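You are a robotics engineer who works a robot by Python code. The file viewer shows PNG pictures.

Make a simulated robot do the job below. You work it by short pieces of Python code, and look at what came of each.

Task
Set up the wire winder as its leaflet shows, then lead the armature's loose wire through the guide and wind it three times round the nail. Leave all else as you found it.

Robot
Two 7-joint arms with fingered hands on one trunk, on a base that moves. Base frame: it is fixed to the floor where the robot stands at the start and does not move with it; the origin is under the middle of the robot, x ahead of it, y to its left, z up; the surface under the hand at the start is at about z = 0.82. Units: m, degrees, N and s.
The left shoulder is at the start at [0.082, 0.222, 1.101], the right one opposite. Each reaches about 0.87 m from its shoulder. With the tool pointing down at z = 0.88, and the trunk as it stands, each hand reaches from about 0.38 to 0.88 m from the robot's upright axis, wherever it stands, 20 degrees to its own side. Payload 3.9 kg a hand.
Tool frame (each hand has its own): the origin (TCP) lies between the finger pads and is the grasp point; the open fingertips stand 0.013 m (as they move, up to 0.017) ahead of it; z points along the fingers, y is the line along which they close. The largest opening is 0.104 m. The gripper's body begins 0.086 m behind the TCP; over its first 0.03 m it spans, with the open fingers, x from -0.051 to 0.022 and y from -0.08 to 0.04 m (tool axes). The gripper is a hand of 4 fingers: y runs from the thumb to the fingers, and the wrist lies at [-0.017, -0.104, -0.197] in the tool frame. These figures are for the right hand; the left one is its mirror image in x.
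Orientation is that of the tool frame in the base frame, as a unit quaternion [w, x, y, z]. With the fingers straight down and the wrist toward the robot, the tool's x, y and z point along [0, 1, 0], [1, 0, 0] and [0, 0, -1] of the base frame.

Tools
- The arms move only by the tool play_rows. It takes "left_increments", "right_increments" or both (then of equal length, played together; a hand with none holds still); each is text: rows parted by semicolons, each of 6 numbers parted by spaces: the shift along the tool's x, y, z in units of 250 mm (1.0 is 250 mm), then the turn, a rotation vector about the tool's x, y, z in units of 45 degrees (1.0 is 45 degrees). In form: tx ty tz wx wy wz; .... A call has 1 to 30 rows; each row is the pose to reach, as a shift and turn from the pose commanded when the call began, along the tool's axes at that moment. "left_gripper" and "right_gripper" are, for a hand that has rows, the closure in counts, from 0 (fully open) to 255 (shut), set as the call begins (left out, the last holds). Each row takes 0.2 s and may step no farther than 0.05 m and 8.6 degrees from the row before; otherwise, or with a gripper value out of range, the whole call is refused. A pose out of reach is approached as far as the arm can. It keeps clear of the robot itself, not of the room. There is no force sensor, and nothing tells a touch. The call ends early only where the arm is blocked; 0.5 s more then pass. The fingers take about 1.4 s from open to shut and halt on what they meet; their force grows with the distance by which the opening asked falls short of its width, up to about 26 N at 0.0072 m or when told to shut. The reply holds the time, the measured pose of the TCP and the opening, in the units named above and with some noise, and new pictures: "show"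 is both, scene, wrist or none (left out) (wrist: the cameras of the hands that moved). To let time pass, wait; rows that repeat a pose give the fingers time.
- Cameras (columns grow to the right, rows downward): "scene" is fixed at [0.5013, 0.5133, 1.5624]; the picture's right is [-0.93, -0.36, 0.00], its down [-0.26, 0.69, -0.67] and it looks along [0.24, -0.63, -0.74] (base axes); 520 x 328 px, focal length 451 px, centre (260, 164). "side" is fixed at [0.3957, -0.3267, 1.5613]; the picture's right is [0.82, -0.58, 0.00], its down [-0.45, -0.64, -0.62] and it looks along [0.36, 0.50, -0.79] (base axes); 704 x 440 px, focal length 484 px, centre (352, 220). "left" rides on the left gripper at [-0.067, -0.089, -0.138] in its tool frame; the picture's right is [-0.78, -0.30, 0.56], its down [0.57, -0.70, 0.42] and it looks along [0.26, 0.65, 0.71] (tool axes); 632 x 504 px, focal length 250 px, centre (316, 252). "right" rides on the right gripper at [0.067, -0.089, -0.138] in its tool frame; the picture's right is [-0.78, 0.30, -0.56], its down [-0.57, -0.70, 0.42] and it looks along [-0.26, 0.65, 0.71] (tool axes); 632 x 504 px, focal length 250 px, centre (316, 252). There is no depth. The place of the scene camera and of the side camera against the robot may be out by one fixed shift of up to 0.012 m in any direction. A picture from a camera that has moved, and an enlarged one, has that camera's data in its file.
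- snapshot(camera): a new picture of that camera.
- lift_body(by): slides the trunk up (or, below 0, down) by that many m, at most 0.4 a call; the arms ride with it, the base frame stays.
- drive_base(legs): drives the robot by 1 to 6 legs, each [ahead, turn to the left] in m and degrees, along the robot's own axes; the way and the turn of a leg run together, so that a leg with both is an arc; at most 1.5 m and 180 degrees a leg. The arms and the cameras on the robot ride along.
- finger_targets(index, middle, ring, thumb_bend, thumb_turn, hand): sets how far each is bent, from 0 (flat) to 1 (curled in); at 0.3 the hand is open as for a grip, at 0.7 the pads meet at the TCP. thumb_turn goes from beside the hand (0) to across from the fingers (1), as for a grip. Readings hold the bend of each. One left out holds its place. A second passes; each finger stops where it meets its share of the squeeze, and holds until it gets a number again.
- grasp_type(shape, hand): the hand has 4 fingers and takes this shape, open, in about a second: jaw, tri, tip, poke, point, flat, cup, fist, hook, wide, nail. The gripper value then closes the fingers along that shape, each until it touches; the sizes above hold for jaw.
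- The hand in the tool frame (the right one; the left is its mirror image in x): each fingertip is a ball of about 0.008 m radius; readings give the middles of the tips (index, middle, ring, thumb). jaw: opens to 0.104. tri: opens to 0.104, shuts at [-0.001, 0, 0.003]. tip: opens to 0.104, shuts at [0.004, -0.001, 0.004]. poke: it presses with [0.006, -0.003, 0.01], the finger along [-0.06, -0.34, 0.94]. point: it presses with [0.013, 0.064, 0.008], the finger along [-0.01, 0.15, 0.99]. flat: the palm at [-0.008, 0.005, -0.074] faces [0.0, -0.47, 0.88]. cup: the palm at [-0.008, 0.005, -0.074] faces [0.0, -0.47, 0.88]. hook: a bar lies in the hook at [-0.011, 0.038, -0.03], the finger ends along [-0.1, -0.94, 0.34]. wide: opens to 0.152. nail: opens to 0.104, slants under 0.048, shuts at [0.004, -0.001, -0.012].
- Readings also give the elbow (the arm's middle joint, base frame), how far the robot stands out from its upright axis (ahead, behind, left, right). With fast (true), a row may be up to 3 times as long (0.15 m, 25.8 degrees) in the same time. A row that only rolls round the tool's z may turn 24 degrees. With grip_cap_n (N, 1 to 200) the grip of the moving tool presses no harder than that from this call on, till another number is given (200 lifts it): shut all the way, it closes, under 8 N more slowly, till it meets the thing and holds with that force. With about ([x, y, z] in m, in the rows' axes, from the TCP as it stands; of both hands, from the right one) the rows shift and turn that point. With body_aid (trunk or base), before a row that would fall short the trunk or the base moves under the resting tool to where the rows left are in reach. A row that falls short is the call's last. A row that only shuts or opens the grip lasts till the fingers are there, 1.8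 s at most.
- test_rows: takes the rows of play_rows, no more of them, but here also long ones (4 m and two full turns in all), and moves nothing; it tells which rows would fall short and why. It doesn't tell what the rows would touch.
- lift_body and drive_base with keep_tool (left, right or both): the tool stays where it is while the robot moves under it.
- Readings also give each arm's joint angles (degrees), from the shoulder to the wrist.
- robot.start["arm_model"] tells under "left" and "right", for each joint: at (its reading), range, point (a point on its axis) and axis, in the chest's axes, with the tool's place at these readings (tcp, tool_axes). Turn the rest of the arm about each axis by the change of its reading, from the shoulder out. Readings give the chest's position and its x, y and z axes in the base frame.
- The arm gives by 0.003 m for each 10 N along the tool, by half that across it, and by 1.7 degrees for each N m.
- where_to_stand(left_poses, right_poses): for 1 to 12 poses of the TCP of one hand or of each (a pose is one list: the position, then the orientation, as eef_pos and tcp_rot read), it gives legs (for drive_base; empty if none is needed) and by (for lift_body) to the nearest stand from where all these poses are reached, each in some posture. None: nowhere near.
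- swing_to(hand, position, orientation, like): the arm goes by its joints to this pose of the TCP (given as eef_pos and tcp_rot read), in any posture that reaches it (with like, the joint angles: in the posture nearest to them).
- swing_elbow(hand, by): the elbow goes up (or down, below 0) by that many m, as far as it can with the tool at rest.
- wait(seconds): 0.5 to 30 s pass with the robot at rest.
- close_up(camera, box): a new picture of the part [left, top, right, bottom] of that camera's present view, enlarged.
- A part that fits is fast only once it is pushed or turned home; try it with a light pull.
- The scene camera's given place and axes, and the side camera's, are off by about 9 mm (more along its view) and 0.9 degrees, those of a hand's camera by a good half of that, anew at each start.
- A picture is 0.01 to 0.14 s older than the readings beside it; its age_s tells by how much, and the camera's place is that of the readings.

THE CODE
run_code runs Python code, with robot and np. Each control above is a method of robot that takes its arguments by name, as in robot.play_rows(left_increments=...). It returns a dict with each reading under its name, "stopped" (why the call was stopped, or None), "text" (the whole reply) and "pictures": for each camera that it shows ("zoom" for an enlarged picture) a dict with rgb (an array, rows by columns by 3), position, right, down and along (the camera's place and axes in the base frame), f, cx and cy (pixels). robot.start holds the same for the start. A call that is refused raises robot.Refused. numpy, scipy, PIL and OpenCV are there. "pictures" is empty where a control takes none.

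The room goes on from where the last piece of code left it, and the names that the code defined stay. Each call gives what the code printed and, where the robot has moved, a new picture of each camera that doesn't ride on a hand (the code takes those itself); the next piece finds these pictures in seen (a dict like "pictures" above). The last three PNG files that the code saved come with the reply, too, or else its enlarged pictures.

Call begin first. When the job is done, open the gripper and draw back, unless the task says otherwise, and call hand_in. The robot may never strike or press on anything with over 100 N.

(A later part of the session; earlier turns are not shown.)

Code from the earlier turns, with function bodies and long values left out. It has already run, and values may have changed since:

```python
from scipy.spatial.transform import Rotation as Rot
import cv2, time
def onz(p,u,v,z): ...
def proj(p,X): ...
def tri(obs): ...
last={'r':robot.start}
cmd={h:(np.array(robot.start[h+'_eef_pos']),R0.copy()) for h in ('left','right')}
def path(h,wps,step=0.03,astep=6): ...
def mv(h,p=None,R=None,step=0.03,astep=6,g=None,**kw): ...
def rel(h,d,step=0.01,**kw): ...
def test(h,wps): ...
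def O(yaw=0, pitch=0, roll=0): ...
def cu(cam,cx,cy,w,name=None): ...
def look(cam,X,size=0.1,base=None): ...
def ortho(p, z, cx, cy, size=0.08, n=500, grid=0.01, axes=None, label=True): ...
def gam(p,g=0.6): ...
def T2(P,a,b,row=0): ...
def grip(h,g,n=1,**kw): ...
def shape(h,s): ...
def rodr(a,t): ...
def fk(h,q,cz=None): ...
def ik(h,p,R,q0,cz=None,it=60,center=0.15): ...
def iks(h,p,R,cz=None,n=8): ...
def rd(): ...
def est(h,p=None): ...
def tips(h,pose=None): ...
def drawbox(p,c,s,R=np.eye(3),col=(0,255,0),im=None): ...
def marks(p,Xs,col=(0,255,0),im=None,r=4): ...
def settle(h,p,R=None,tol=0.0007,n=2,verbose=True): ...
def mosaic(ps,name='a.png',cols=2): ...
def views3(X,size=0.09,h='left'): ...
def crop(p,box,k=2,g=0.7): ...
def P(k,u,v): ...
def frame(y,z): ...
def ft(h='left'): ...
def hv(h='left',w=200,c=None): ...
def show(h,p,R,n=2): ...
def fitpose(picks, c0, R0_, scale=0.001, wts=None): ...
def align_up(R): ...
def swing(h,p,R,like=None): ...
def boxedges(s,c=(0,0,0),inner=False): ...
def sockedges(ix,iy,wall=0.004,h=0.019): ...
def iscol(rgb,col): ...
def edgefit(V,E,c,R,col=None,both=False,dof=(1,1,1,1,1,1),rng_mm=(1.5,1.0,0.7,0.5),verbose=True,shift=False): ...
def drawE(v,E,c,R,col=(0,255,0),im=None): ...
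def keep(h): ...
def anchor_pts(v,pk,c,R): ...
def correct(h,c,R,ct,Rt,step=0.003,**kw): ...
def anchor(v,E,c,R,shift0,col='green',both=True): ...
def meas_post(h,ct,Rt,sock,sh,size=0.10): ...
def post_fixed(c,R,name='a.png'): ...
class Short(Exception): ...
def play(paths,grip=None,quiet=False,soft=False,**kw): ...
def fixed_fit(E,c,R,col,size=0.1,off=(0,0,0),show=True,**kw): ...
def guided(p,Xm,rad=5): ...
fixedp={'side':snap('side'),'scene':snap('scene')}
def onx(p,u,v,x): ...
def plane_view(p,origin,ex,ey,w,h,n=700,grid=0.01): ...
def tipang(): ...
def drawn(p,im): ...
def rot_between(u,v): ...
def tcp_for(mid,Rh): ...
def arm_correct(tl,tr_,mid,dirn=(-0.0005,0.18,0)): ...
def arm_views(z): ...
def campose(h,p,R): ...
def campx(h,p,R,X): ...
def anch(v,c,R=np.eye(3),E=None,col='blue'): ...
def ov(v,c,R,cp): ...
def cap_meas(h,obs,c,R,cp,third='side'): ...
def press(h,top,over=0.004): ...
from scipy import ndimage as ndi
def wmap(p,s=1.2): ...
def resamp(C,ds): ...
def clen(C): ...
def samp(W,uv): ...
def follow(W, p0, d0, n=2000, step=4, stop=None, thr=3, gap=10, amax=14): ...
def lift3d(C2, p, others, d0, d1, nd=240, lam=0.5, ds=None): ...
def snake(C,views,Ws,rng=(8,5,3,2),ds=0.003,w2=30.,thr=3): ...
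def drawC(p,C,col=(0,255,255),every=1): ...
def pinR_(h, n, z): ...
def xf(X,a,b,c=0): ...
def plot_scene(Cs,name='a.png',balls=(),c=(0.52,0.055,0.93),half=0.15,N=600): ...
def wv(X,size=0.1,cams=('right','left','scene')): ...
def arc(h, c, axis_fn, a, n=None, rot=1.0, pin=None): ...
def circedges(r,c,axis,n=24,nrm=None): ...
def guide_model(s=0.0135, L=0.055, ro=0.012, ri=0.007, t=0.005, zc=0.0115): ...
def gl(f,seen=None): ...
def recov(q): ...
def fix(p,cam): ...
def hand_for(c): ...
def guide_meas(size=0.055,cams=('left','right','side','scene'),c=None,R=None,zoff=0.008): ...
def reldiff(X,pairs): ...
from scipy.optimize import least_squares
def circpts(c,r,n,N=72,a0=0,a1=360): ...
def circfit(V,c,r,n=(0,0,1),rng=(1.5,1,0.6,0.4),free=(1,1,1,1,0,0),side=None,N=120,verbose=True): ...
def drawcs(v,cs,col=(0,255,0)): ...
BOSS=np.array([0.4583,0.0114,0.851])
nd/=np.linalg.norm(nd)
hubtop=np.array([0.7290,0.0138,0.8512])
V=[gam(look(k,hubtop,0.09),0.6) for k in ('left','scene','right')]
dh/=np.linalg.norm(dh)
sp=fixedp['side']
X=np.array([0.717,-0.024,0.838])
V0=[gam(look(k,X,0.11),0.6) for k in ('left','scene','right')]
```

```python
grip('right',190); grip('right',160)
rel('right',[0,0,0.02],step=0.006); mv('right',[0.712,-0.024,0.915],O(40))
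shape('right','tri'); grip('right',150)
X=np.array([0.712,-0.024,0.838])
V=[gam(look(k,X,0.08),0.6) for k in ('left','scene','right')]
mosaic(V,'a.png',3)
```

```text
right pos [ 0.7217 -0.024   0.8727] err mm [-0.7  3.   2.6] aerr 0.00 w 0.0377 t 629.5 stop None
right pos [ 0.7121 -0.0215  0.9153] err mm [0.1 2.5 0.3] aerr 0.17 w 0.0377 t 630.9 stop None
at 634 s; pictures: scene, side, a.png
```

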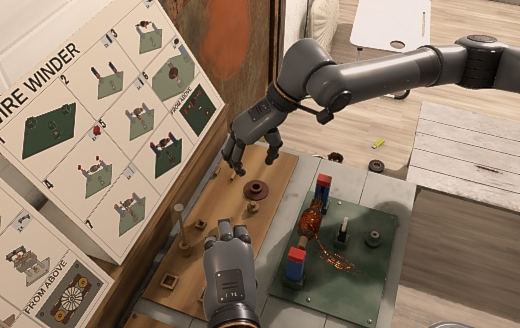

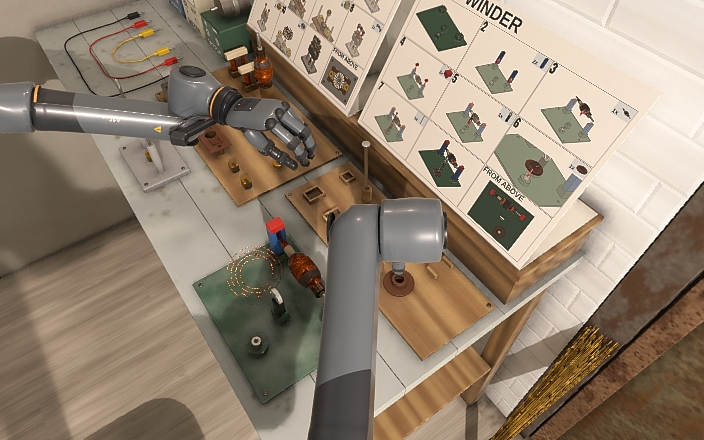

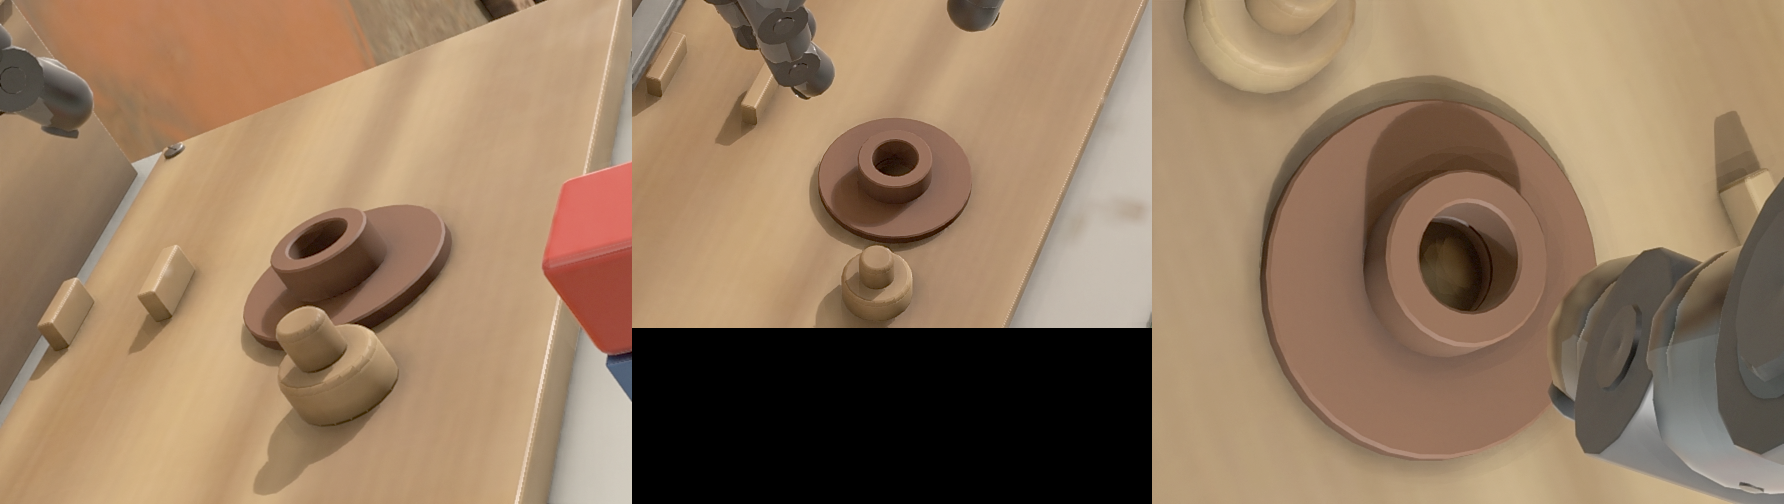

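```python
ct,res_=tri([P(0,319,238),P(1,896,158),P(2,1468,257)]); print(ct,res_)
hr=circfit([V[1],V[2]],ct,0.0127,free=(1,1,1,0,0,0))
c_own=onz(V[2],*proj(V[2],hr[0]),0.8425); print(c_own)
hubtop=np.array([*(0.5*(hr[0][:2]+c_own[:2])),0.8425])
Rt=O(40); p_=hubtop-Rt@np.array([-0.0005,0.0010,0])+[0,0,0.002]
grip('right',190)
mv('right',p_+[0,0,0.014],Rt,step=0.015); settle('right',p_+[0,0,0.014])
V0=[gam(look(k,hubtop,0.07),0.6) for k in ('left','scene','right')]
rel('right',[0,0,-0.014],step=0.002); rd(); print(est('right')[0],last['r']['right_fingertips'])
V=[gam(look(k,hubtop,0.07),0.6) for k in ('left','scene','right')]
mosaic(V0+V,'a.png',3)
```

```text
[ 0.7103 -0.0249  0.8408] [0.0006, 0.0006, 0.0002]
circle [710.82 -24.94 840.48] r 12.7 n [0. 0. 1.] pts [120, 120] med 0.15
[ 0.7098 -0.025   0.8425]
right pos [ 0.7077 -0.0218  0.8593] err mm [-1.5  3.4  0.8] aerr 0.35 w 0.0283 t 636.5 stop None
settled [ 0.7087 -0.0244  0.8582] err [-0.5  0.8 -0.3] cmd off [ 0.7 -2.2 -1.1]
right pos [ 0.7094 -0.0249  0.8455] err mm [-0.5  2.5  2.1] aerr 0.35 w 0.0283 t 639.4 stop None
[ 0.7094 -0.025   0.8446] [[0.0089, 0.0211, 0.0038], [-0.0115, 0.021, 0.0037], [-0.0294, -0.0071, -0.0534], [0.0001, -0.0214, 0.0033]]
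at 640 s; pictures: scene, side, a.png
```

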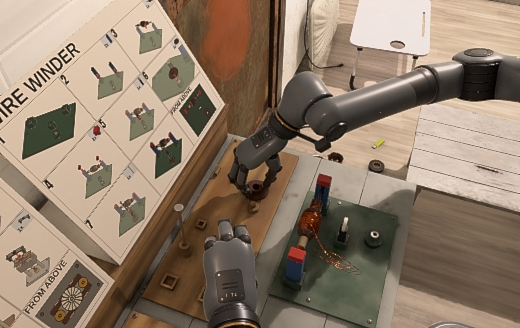

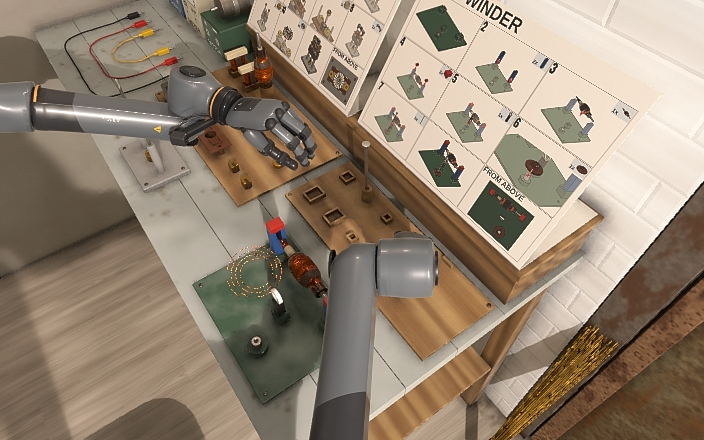

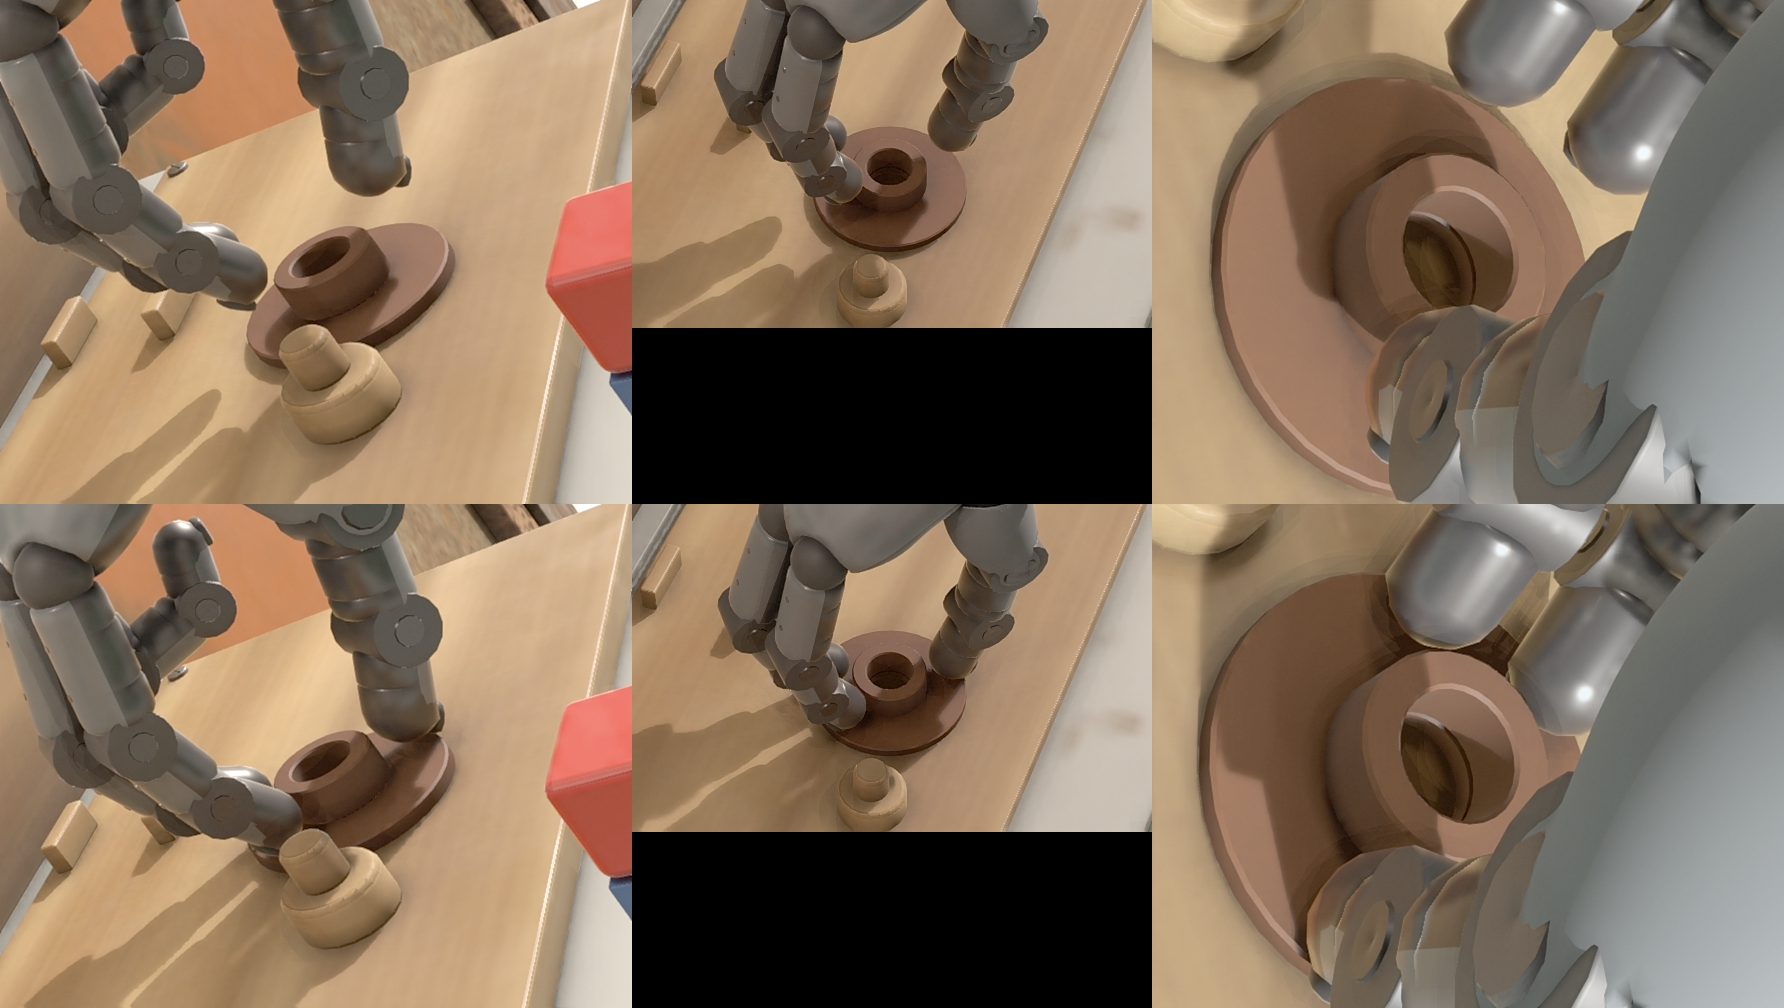

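```python
rel('right',Rt[:,1]*0.0005+[0,0,-0.0027],step=0.001); rd(); print(est('right')[0],last['r']['right_fingertips'])
grip('right',255,grip_cap_n=6); rd(); print(last['r']['right_fingertips'],last['r']['right_grip_width'])
V0=[gam(look(k,hubtop,0.07),0.6) for k in ('left','scene','right')]
rel('right',[0,0,0.005],step=0.002); rd(); print(last['r']['right_fingertips'],last['r']['right_grip_width'])
robot.wait(seconds=2); rd(); print(last['r']['right_fingertips'],last['r']['right_grip_width'])
V=[gam(look(k,hubtop,0.07),0.6) for k in ('left','scene','right')]
mosaic(V0+V,'a.png',3)
```

```text
right pos [ 0.7097 -0.024   0.8447] err mm [-0.6  3.1  4. ] aerr 0.13 w 0.0269 t 640.7 stop None
[ 0.7096 -0.0252  0.8445] [[0.0091, 0.0204, 0.0042], [-0.0115, 0.021, 0.0037], [-0.0294, -0.0071, -0.0534], [0.0, -0.0222, 0.0025]]
[[0.0089, 0.0203, 0.0043], [-0.0108, 0.0204, 0.0042], [-0.0294, -0.0071, -0.0534], [-0.0011, -0.0155, 0.0041]] 0.0147
right pos [ 0.7099 -0.0258  0.8452] err mm [-0.4  1.3 -0.5] aerr 0.24 w 0.0157 t 643.2 stop None
[[0.0081, 0.0182, 0.0036], [-0.011, 0.0189, 0.0043], [-0.0297, -0.0062, -0.0637], [0.0, -0.0149, 0.0032]] 0.0157
[[0.0081, 0.0182, 0.0036], [-0.011, 0.0189, 0.0043], [-0.0305, -0.0037, -0.064], [-0.0024, -0.0157, 0.0032]] 0.0169
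at 646 s; pictures: scene, side, a.png
```

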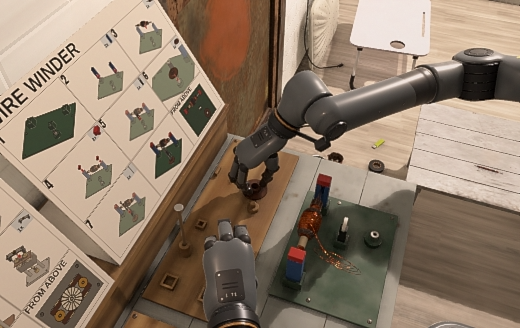

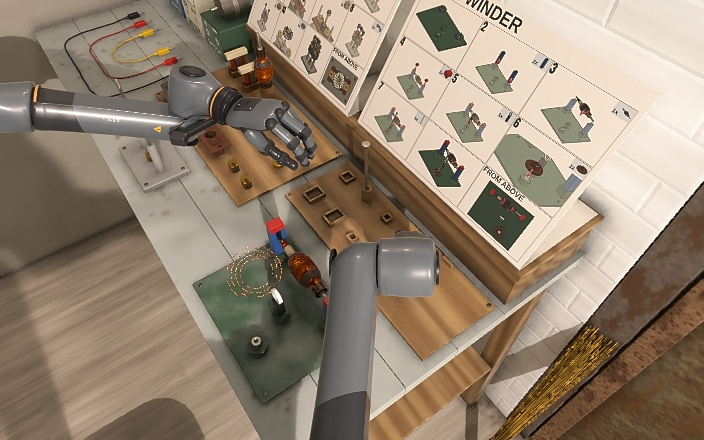

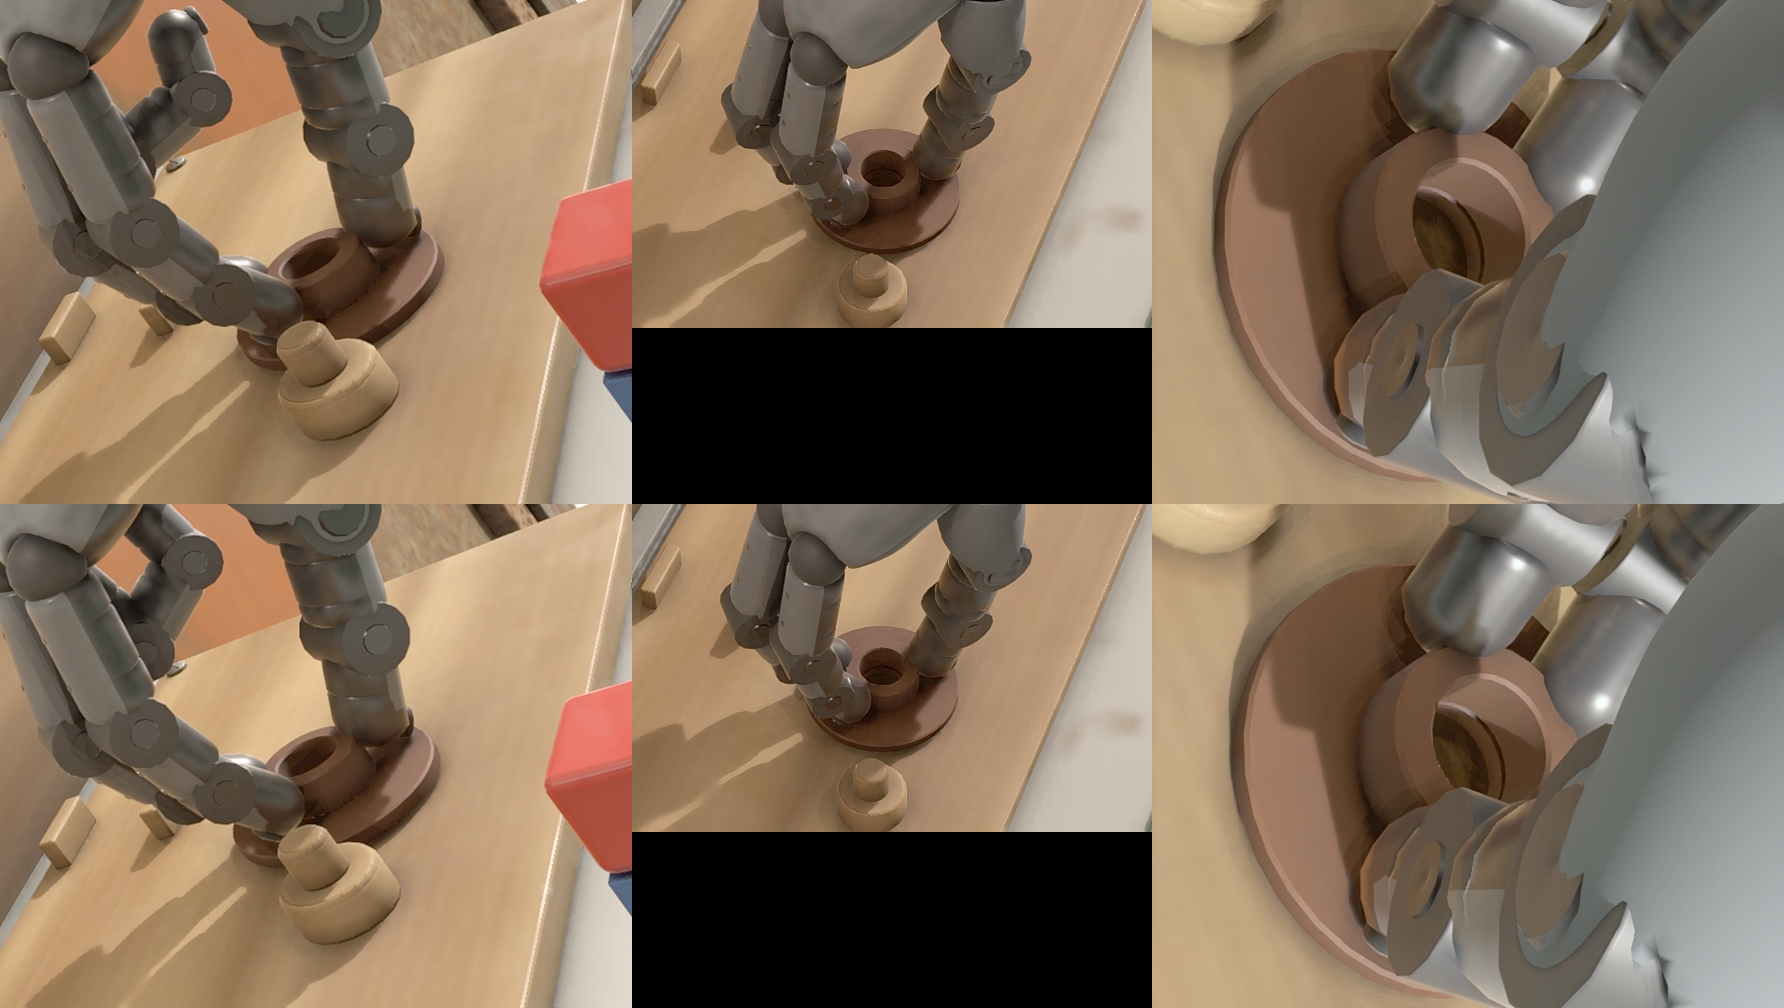

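```python
rel('right',[0,0,0.005],step=0.002); rd(); print(last['r']['right_fingertips'],last['r']['right_grip_width'])
V0=[gam(look(k,hubtop,0.07),0.6) for k in ('left','scene','right')]
robot.wait(seconds=8); rd(); print(last['r']['right_fingertips'],last['r']['right_grip_width'])
V=[gam(look(k,hubtop,0.07),0.6) for k in ('left','scene','right')]
mosaic(V0+V,'a.png',3)
```

```text
right pos [ 0.7108 -0.0245  0.8506] err mm [ 0.5  2.6 -0.1] aerr 0.24 w 0.0168 t 647.1 stop None
[[0.0081, 0.0182, 0.0036], [-0.011, 0.0189, 0.0043], [-0.0305, -0.0037, -0.064], [0.0003, -0.0142, 0.0039]] 0.016
[[0.0081, 0.0182, 0.0036], [-0.011, 0.0189, 0.0043], [-0.0305, -0.0037, -0.064], [-0.0011, -0.0152, 0.0039]] 0.0169
at 656 s; pictures: scene, side, a.png
```

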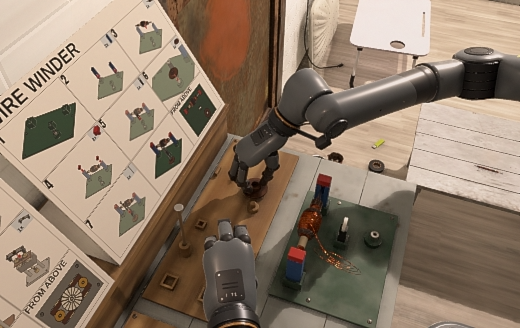

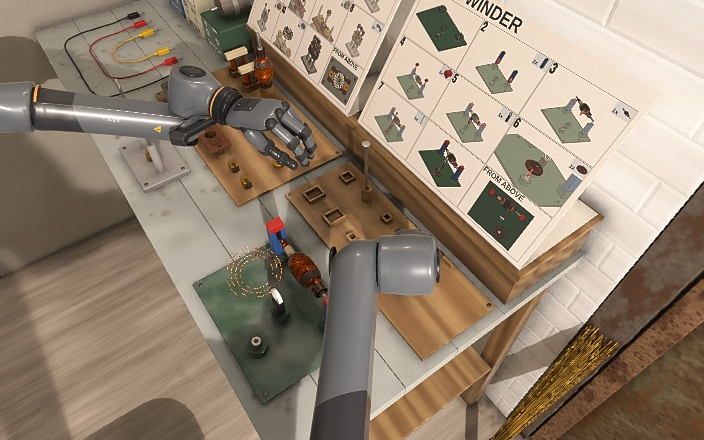

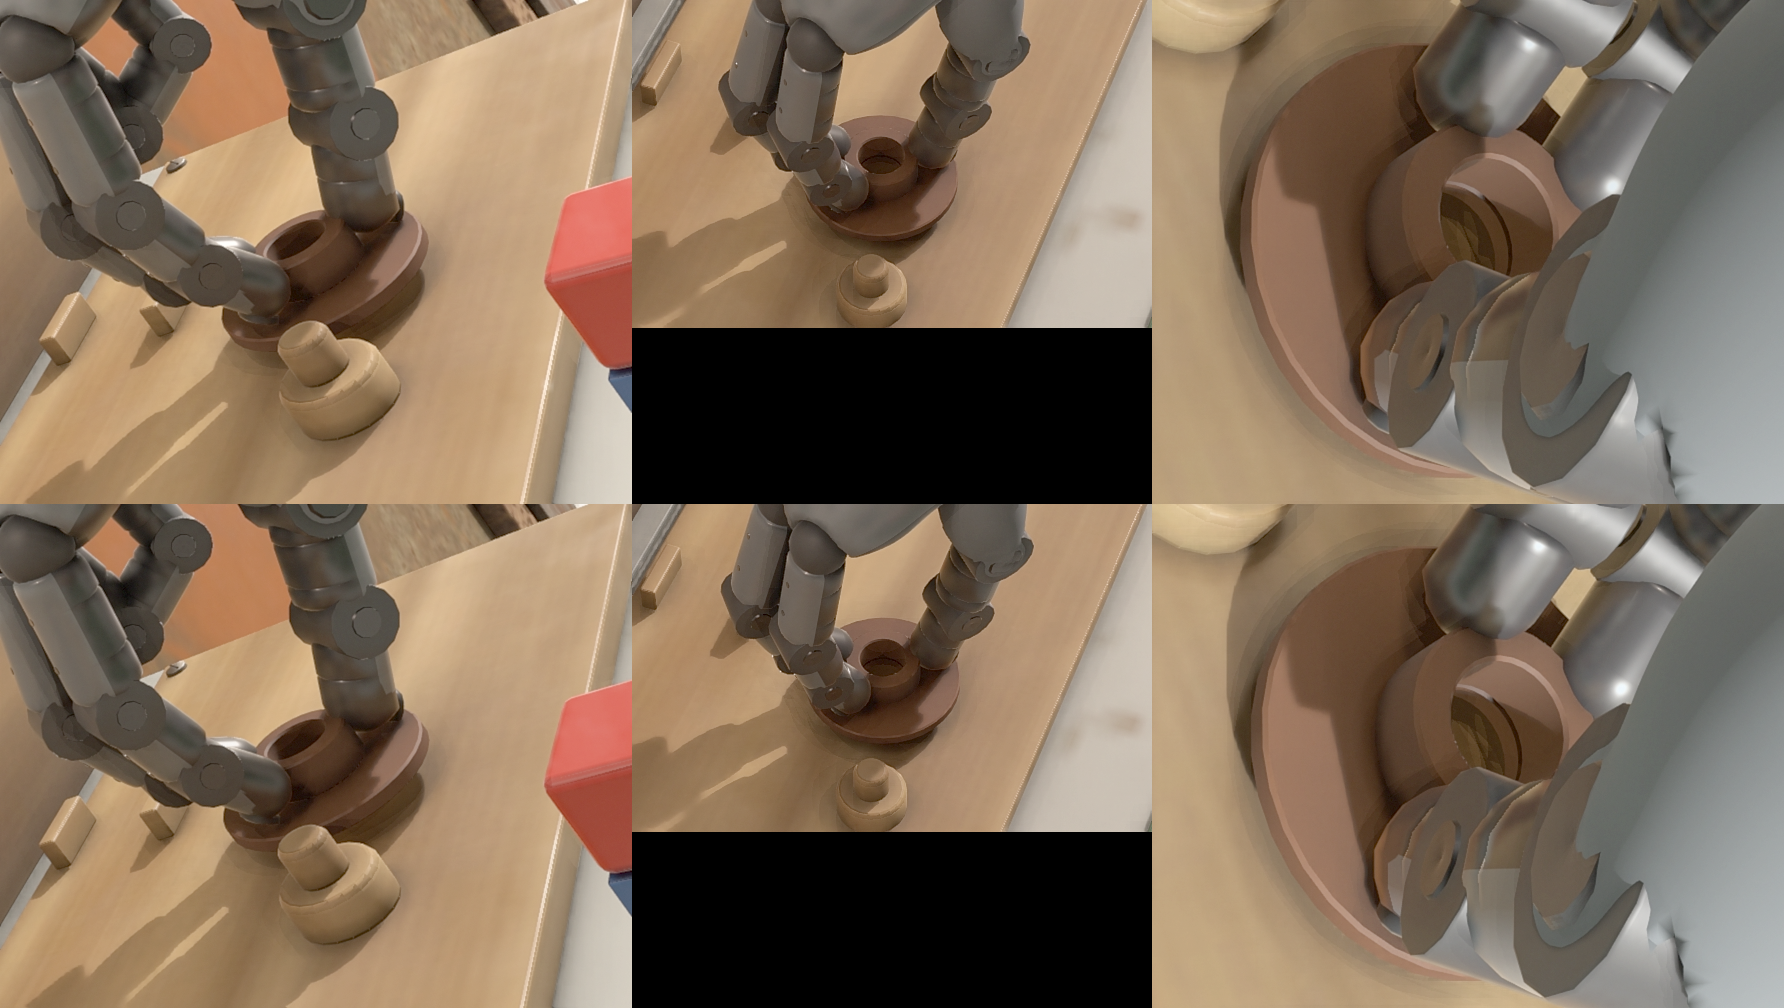

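```python
mv('left',[0.56,0.23,1.01],O(-35,45),quiet=True); mv('left',[0.47,0.225,0.955],O(-35,45))
hub_t=np.array([-0.0015,0.0035,0.0035])
Rb=O(110); pb=BOSS+[0,0,0.015+0.006]-Rb@hub_t
wps=[([0.70,-0.04,0.885],O(40)),([0.66,-0.115,0.90],O(50)),([0.50,-0.115,0.90],O(85)),([0.455,-0.05,0.895],O(105)),(pb+[0,0,0.012],Rb)]
test('right',wps+[(pb-[0,0,0.021],Rb)])
play({'right':path('right',wps,0.02,4)}); print(last['r']['right_joint angles'],last['r']['right_fingertips'])
V=[gam(look(k,BOSS+[0,0,0.012],0.10),0.6) for k in ('left','right','scene','side')]
mosaic(V,'a.png',2)
```

```text
left pos [0.4692 0.2254 0.9569] err mm [-0.8  0.4  1.9] aerr 0.22 w 0.0213 t 659.1 stop None
every row is in reach
right fingertips at the last pose, as now bent (base frame): [[0.444, 0.025, 0.851], [0.462, 0.032, 0.851], [0.488, 0.017, 0.919], [0.464, -0.004, 0.852]]
right pos [0.4577 0.0102 0.8875] err mm [-0.4  2.6  0. ] aerr 0.22 w 0.0157 t 664.4 stop None
[57.7, 46.8, -48.6, 114.0, 100.2, -75.8, -38.5] [[0.0081, 0.0182, 0.0036], [-0.0116, 0.0185, 0.004], [-0.0305, -0.0037, -0.064], [-0.0007, -0.0156, 0.0042]]
at 664 s; pictures: scene, side, a.png
```

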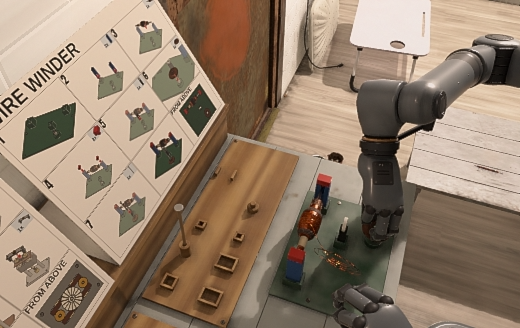

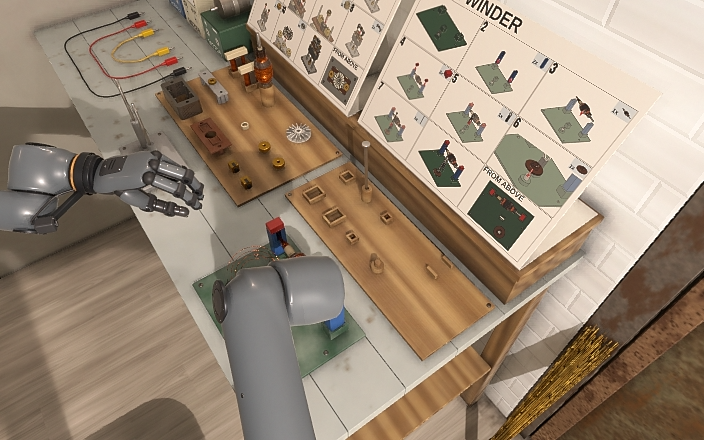

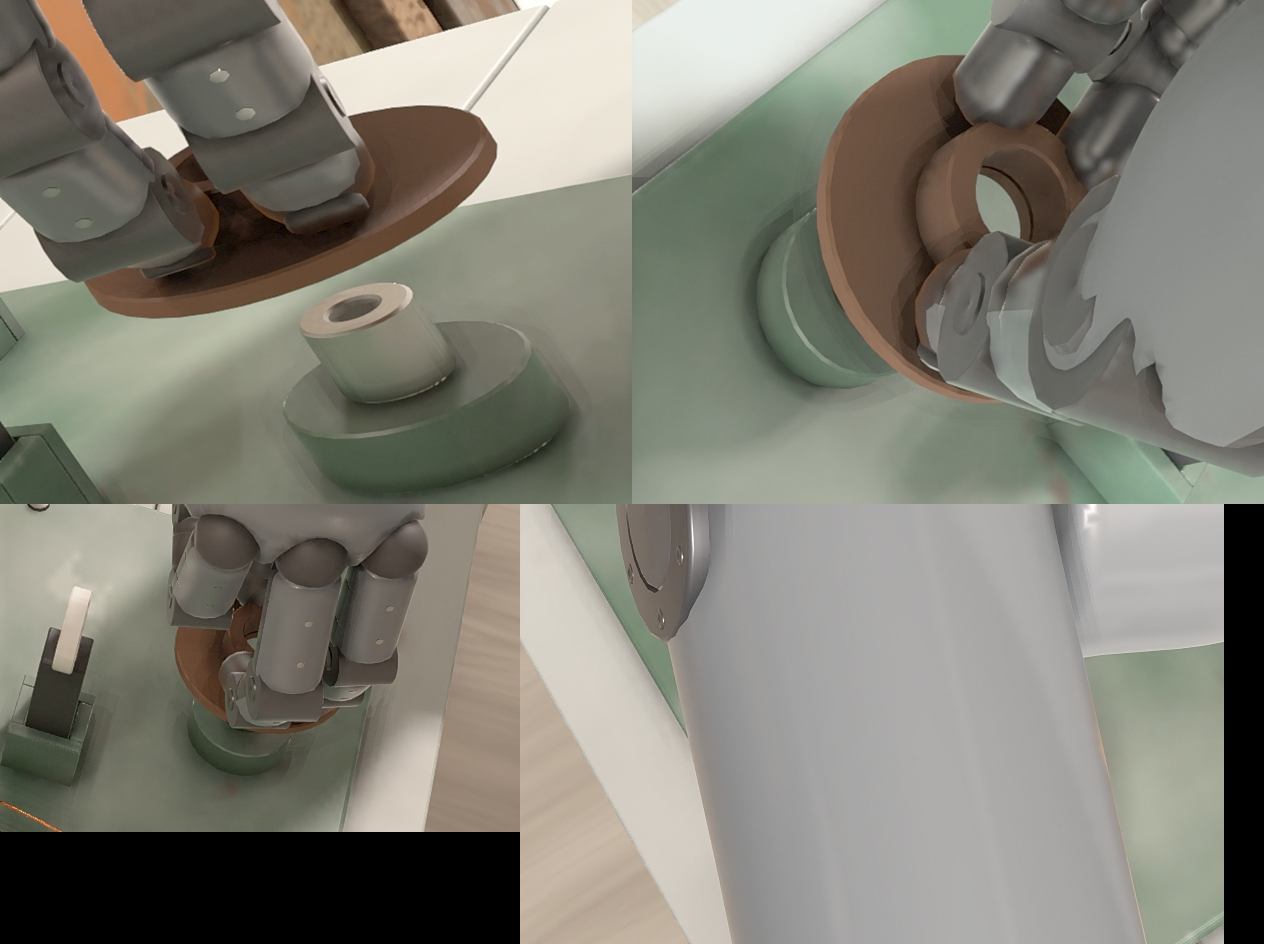

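```python
def iscolor(px,kind):
    r,g,b=px[...,0],px[...,1],px[...,2]
    if kind=='brown': return (r>g*1.17)&(g>=b*0.98)
    if kind=='green': return (g>r*1.04)&(g>b*1.04)
    return np.ones(r.shape,bool)
def multifit(V,model,c,n=(0,0,1),rng=(2,1.2,0.8,0.5),free=(1,1,1,0,0),N=160,verbose=True):
    c=np.array(c,float); n=np.array(n,float); free=np.array(free,float)
    ims=[ndi.gaussian_filter(v['rgb'].astype(np.float32),(0.8,0.8,0)) for v in V]
    for rm in rng:
        obs=[]
        for k,(v,im) in enumerate(zip(V,ims)):
          for dz,r,side,kind in model:
            cc=c+n*dz; X=circpts(cc,r,n,N); U=proj(v,X); T=np.roll(U,-1,0)-np.roll(U,1,0); T/=np.linalg.norm(T,axis=1)[:,None]; Nn=np.stack([-T[:,1],T[:,0]],1)
            mp=((c-v['position'])@v['along'])/v['f']*1000; L=int(np.ceil(rm/mp))+3; s=np.arange(-L,L+.01,0.5)
            Qq=U[:,None]+s[None,:,None]*Nn[:,None]
            pr=np.stack([samp(im[...,ch],Qq) for ch in range(3)],-1); g=np.linalg.norm(pr[:,2:]-pr[:,:-2],axis=2); g[:,:4]=0; g[:,-4:]=0; j=g.argmax(1); ii=np.arange(N)
            ok=(g.max(1)>3)&(j>4)&(j<g.shape[1]-5)&(Qq.min((1,2))>2)&(Qq[...,0].max(1)<im.shape[1]-2)&(Qq[...,1].max(1)<im.shape[0]-2)
            ok&=iscolor(pr[ii,np.clip(j-4,0,len(s)-1)],kind)|iscolor(pr[ii,np.clip(j+6,0,len(s)-1)],kind)
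            w=(v['position']-cc); w=w-n*(w@n); f=((X-cc)@w)/r/np.linalg.norm(w)-r/np.linalg.norm(w)
            if side=='near': ok&=f>0.05
            if side=='far': ok&=f<-0.05
            obs.append((v,dz,r,ok,U+s[j+1][:,None]*Nn,Nn,mp,k))
        def unp(x):
            x=x*free; return c+x[:3]/1000,Rot.from_rotvec([x[3]/57.3,x[4]/57.3,0]).apply(n)
        def res(x):
            c_,n_=unp(x); return np.concatenate([(((proj(v,circpts(c_+n_*dz,r,n_,N))-U)*Nn).sum(1)*mp)[ok] for v,dz,r,ok,U,Nn,mp,k in obs]+[x*(0.05 if len(V)>1 else 0.3)])
        s_=least_squares(res,np.zeros(5),loss='cauchy',f_scale=max(0.15,rm/4)); c,n=unp(s_.x)
    if verbose: print('fit',np.round(c*1e3,2),'n',np.round(n,3),'pts',[int(sum(o[3].sum() for o in obs if o[-1]==k)) for k in range(len(V))],'med',round(float(np.median(np.abs(s_.fun[:-5]))),2))
    return c,n
MB=[(0,0.0073,None,None),(-0.0145,0.016,None,'green'),(-0.0255,0.016,'near','green')]
MD=[(0.0155,0.0127,'far','brown'),(0.0155,0.008,'near','brown'),(0.004,0.027,'far','brown'),(0.0,0.027,'near','brown')]
def anchor_boss(v,model=MB,rng=(3,2,1.2,0.8,0.5)):
    c,_=multifit([v],model,BOSS,rng=rng,verbose=False); d=c-BOSS; w=BOSS-v['position']; w/=np.linalg.norm(w); d=d-w*(d@w)
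    q=dict(v); q['position']=v['position']-d; print('anchor',np.round(-d*1e3,2)); return q
def mcirc(model,c,n): return [(c+np.array(n)*dz,r,n) for dz,r,_,_ in model]
def disc_meas(c0,n0=(0,0,1),size=0.09):
    V=[gam(look(k,0.5*(BOSS+c0)-[0,0,0.003],size),0.6) for k in ('left','right','scene')]
    V=[anchor_boss(V[0]),anchor_boss(V[1],MB[1:]),anchor_boss(V[2],MB[1:])]
    c,n=multifit(V,MD,c0,n0,rng=(3,2,1.2,0.8,0.5),free=(1,1,1,1,1)); print('disc bottom - boss top',np.round((c-BOSS)*1e3,2))
    mosaic([drawcs(drawcs(v,mcirc(MB,BOSS,(0,0,1)),(255,255,0)),mcirc(MD,c,n)) for v in V],'a.png',3); return c,n
e,Re=est('right'); cd,ndk=disc_meas(e+Re@hub_t-[0,0,0.0155])
```

```text
anchor [-0.27  0.12 -0.51]
anchor [ 1.39 -1.39 -0.59]
anchor [ 0.04  0.21 -0.15]
fit [458.41  12.03 868.59] n [ 0.049 -0.042  0.998] pts [95, 74, 74] med 0.2
disc bottom - boss top [ 0.11  0.63 17.59]
at 664 s; pictures: a.png
```

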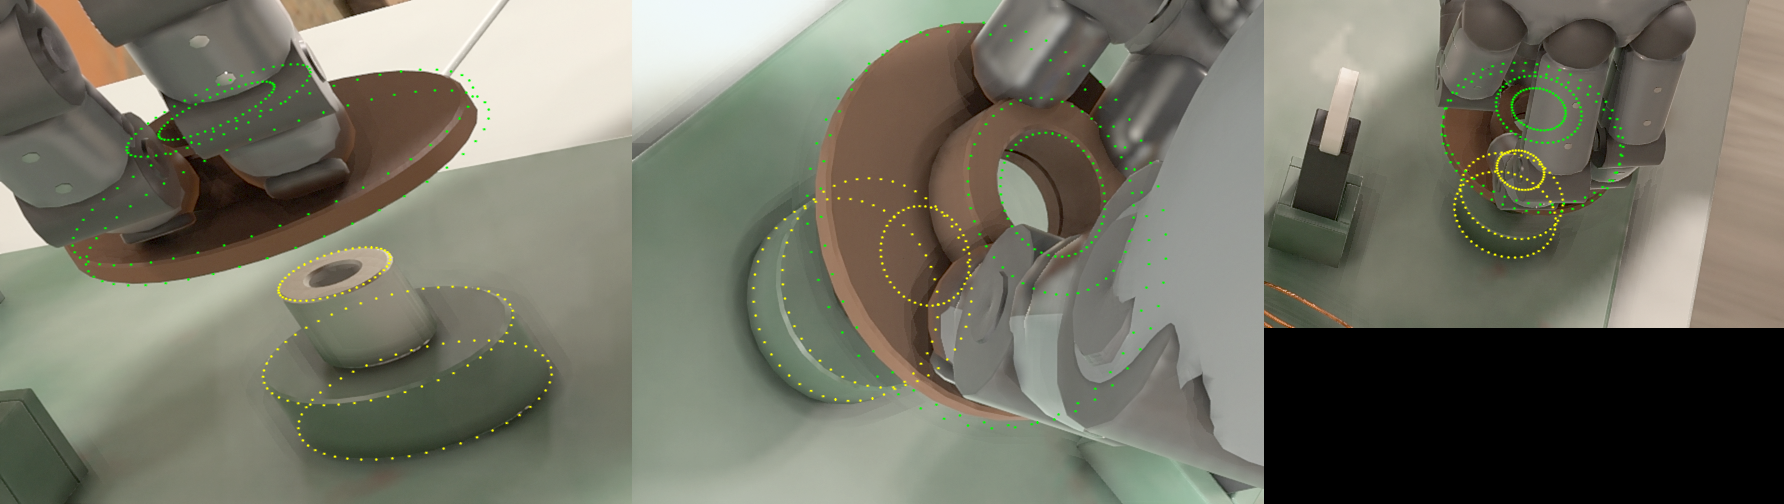

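```python
rel('right',[-0.001,-0.0006,-0.0155],step=0.004); rd()
cd,ndk=disc_meas(BOSS+[0.0005,0,0.002],size=0.075)
```

```text
right pos [0.4588 0.0094 0.8717] err mm [ 1.7  2.4 -0.3] aerr 0.22 w 0.0157 t 665.5 stop None
anchor [-0.42 -0.01 -0.45]
anchor [ 0.89 -1.32 -0.7 ]
anchor [ 0.09  0.28 -0.2 ]
fit [458.17  12.25 854.46] n [ 0.016 -0.036  0.999] pts [93, 83, 85] med 0.13
disc bottom - boss top [-0.13  0.85  3.46]
at 666 s; pictures: scene, side, a.png
```

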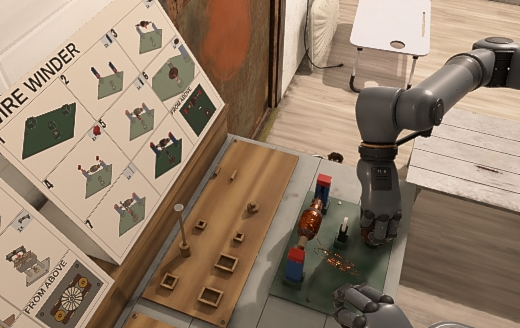

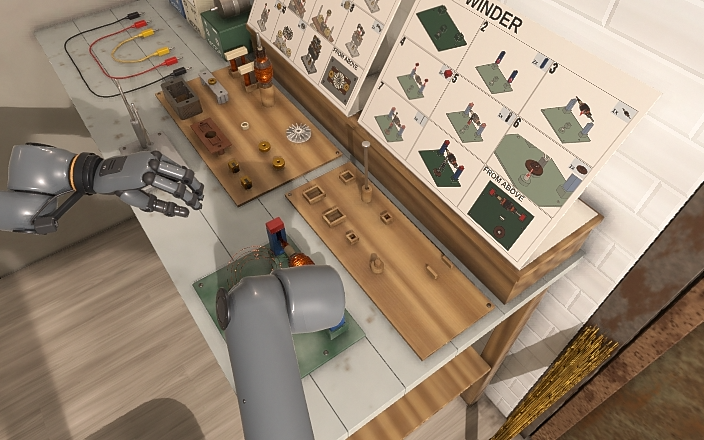

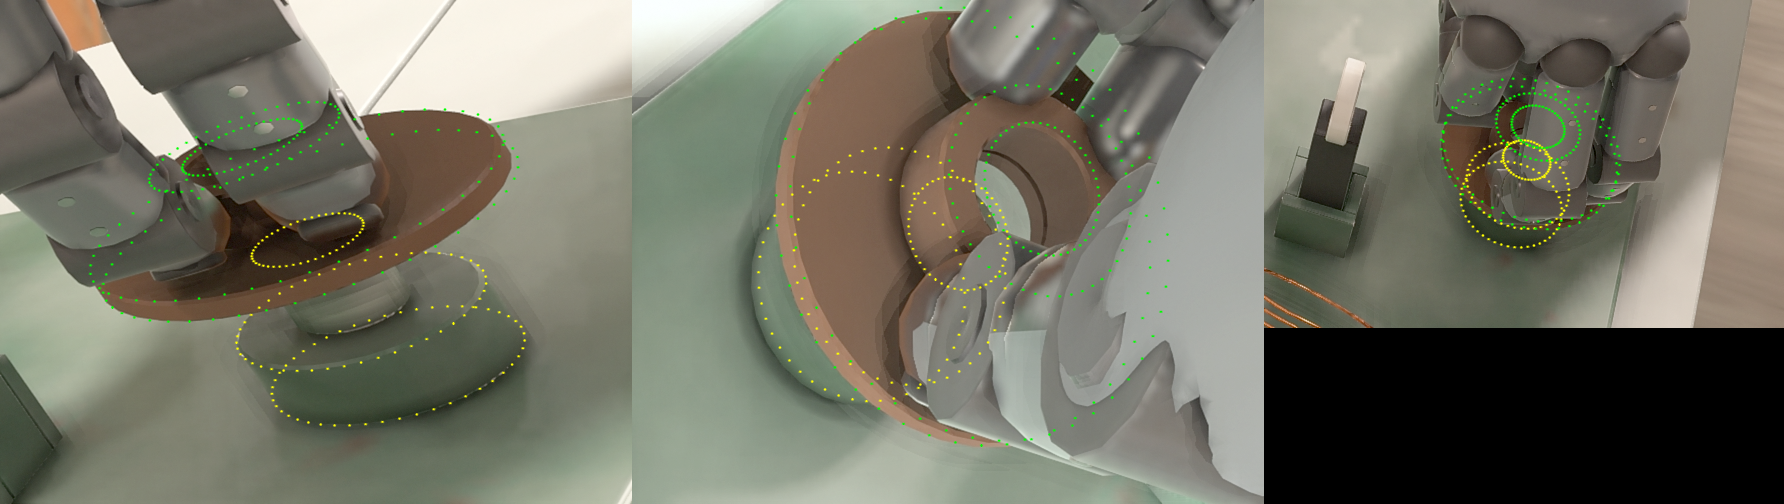

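```python
rel('right',[0.0,-0.0012,0],quiet=True)
z0=cmd['right'][0][2]
for dz in (0.003,0.002,0.002):
    rel('right',[0,0,-dz],step=0.001,quiet=True); rd(); e,_=est('right'); print(np.round(cmd['right'][0],4),np.round((e-cmd['right'][0])*1e3,1),last['r']['right_fingertips'][0],last['r']['right_fingertips'][3])
    if (e-cmd['right'][0])[2]>0.0017: break
cd,ndk=disc_meas(BOSS+[0.0,0,e[2]-z0+0.003],size=0.075)
```

```text
[0.4571 0.0058 0.869 ] [-1.   1.6  0.1] [0.0081, 0.0182, 0.0036] [0.0001, -0.0149, 0.0031]
[0.4571 0.0058 0.867 ] [-0.2  1.8  1.4] [0.0081, 0.0182, 0.0036] [0.0001, -0.0149, 0.0031]
[0.4571 0.0058 0.865 ] [-0.3  1.9  3.3] [0.0081, 0.0182, 0.0036] [0.0001, -0.0149, 0.0031]
anchor [-0.3   0.56 -1.29]
anchor [ 1.78 -2.45 -1.34]
anchor [ 0.09  0.24 -0.17]
fit [458.92  10.27 848.92] n [-0.065 -0.028  0.998] pts [80, 114, 67] med 0.21
disc bottom - boss top [ 0.62 -1.13 -2.08]
at 670 s; pictures: scene, side, a.png
```

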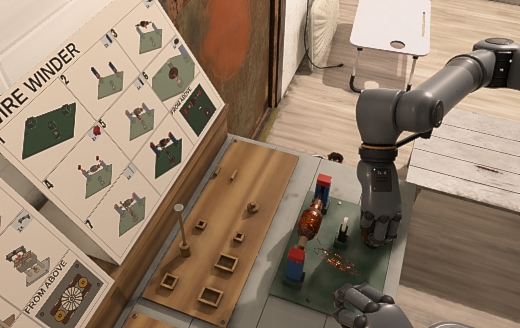

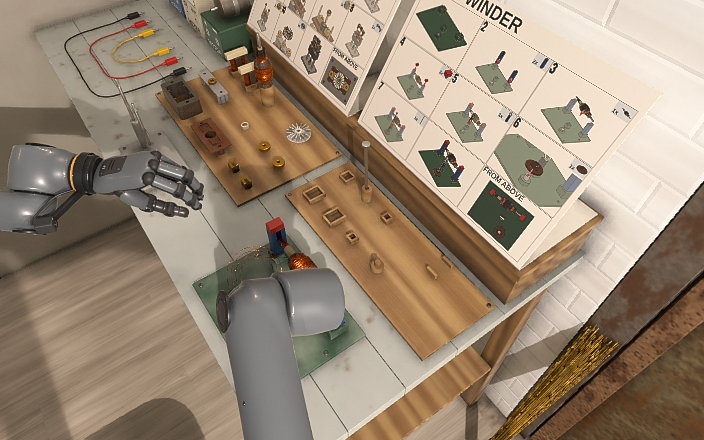

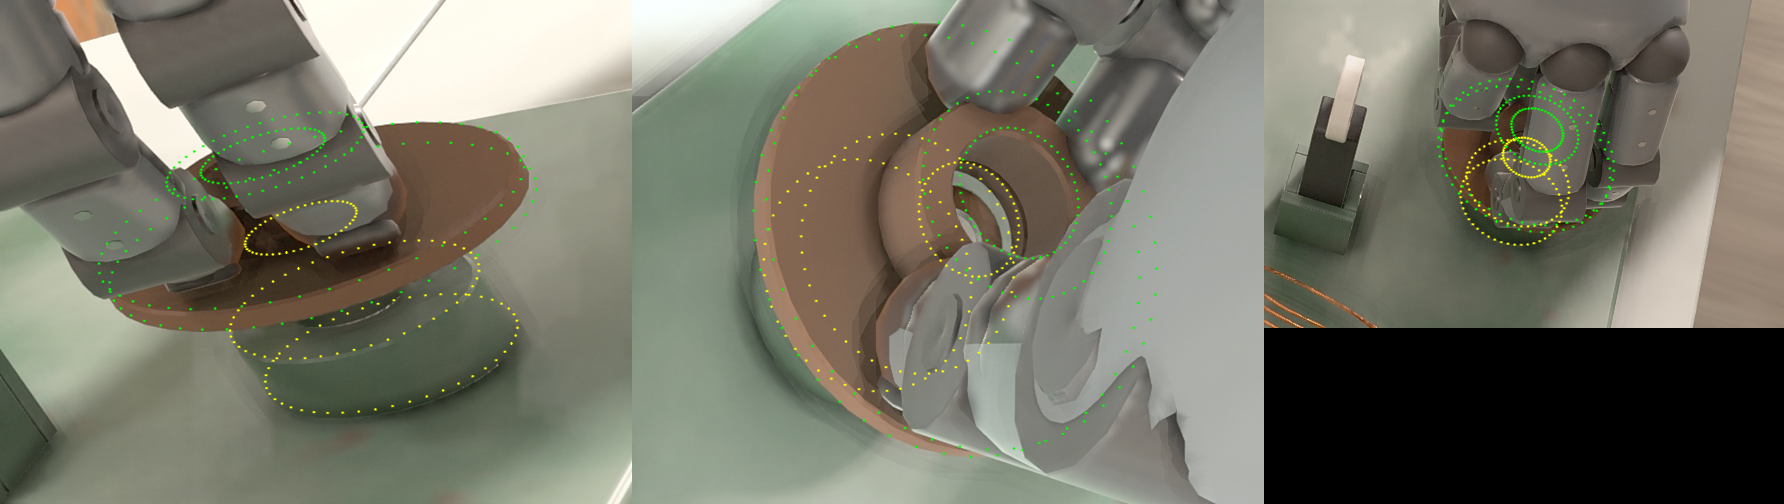

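```python
rel('right',[0,0,0.0022],quiet=True); rd()
v=gam(look('right',BOSS+[0,0.003,0.003],0.02),0.5)
u0=proj(v,BOSS+[0,0.003,0.003]); print(u0,v['position'])
a=gam(look('left',BOSS+[0,0.0,0.0],0.06),0.6)
im=v['rgb'][130:370,200:440]
mosaic([cv2.resize(im,None,fx=4,fy=4,interpolation=cv2.INTER_CUBIC),a],'a.png',2)
for e_ in np.eye(3): print(np.round((proj(v,BOSS+e_*1e-3)-proj(v,BOSS))*4,1))
```

```text
[315.9858 251.7059] [ 0.428  -0.0949  1.0053]
[20.4 24.7]
[ 18.5 -19.7]
[16.8 -8.8]
at 671 s; pictures: scene, side, a.png
```

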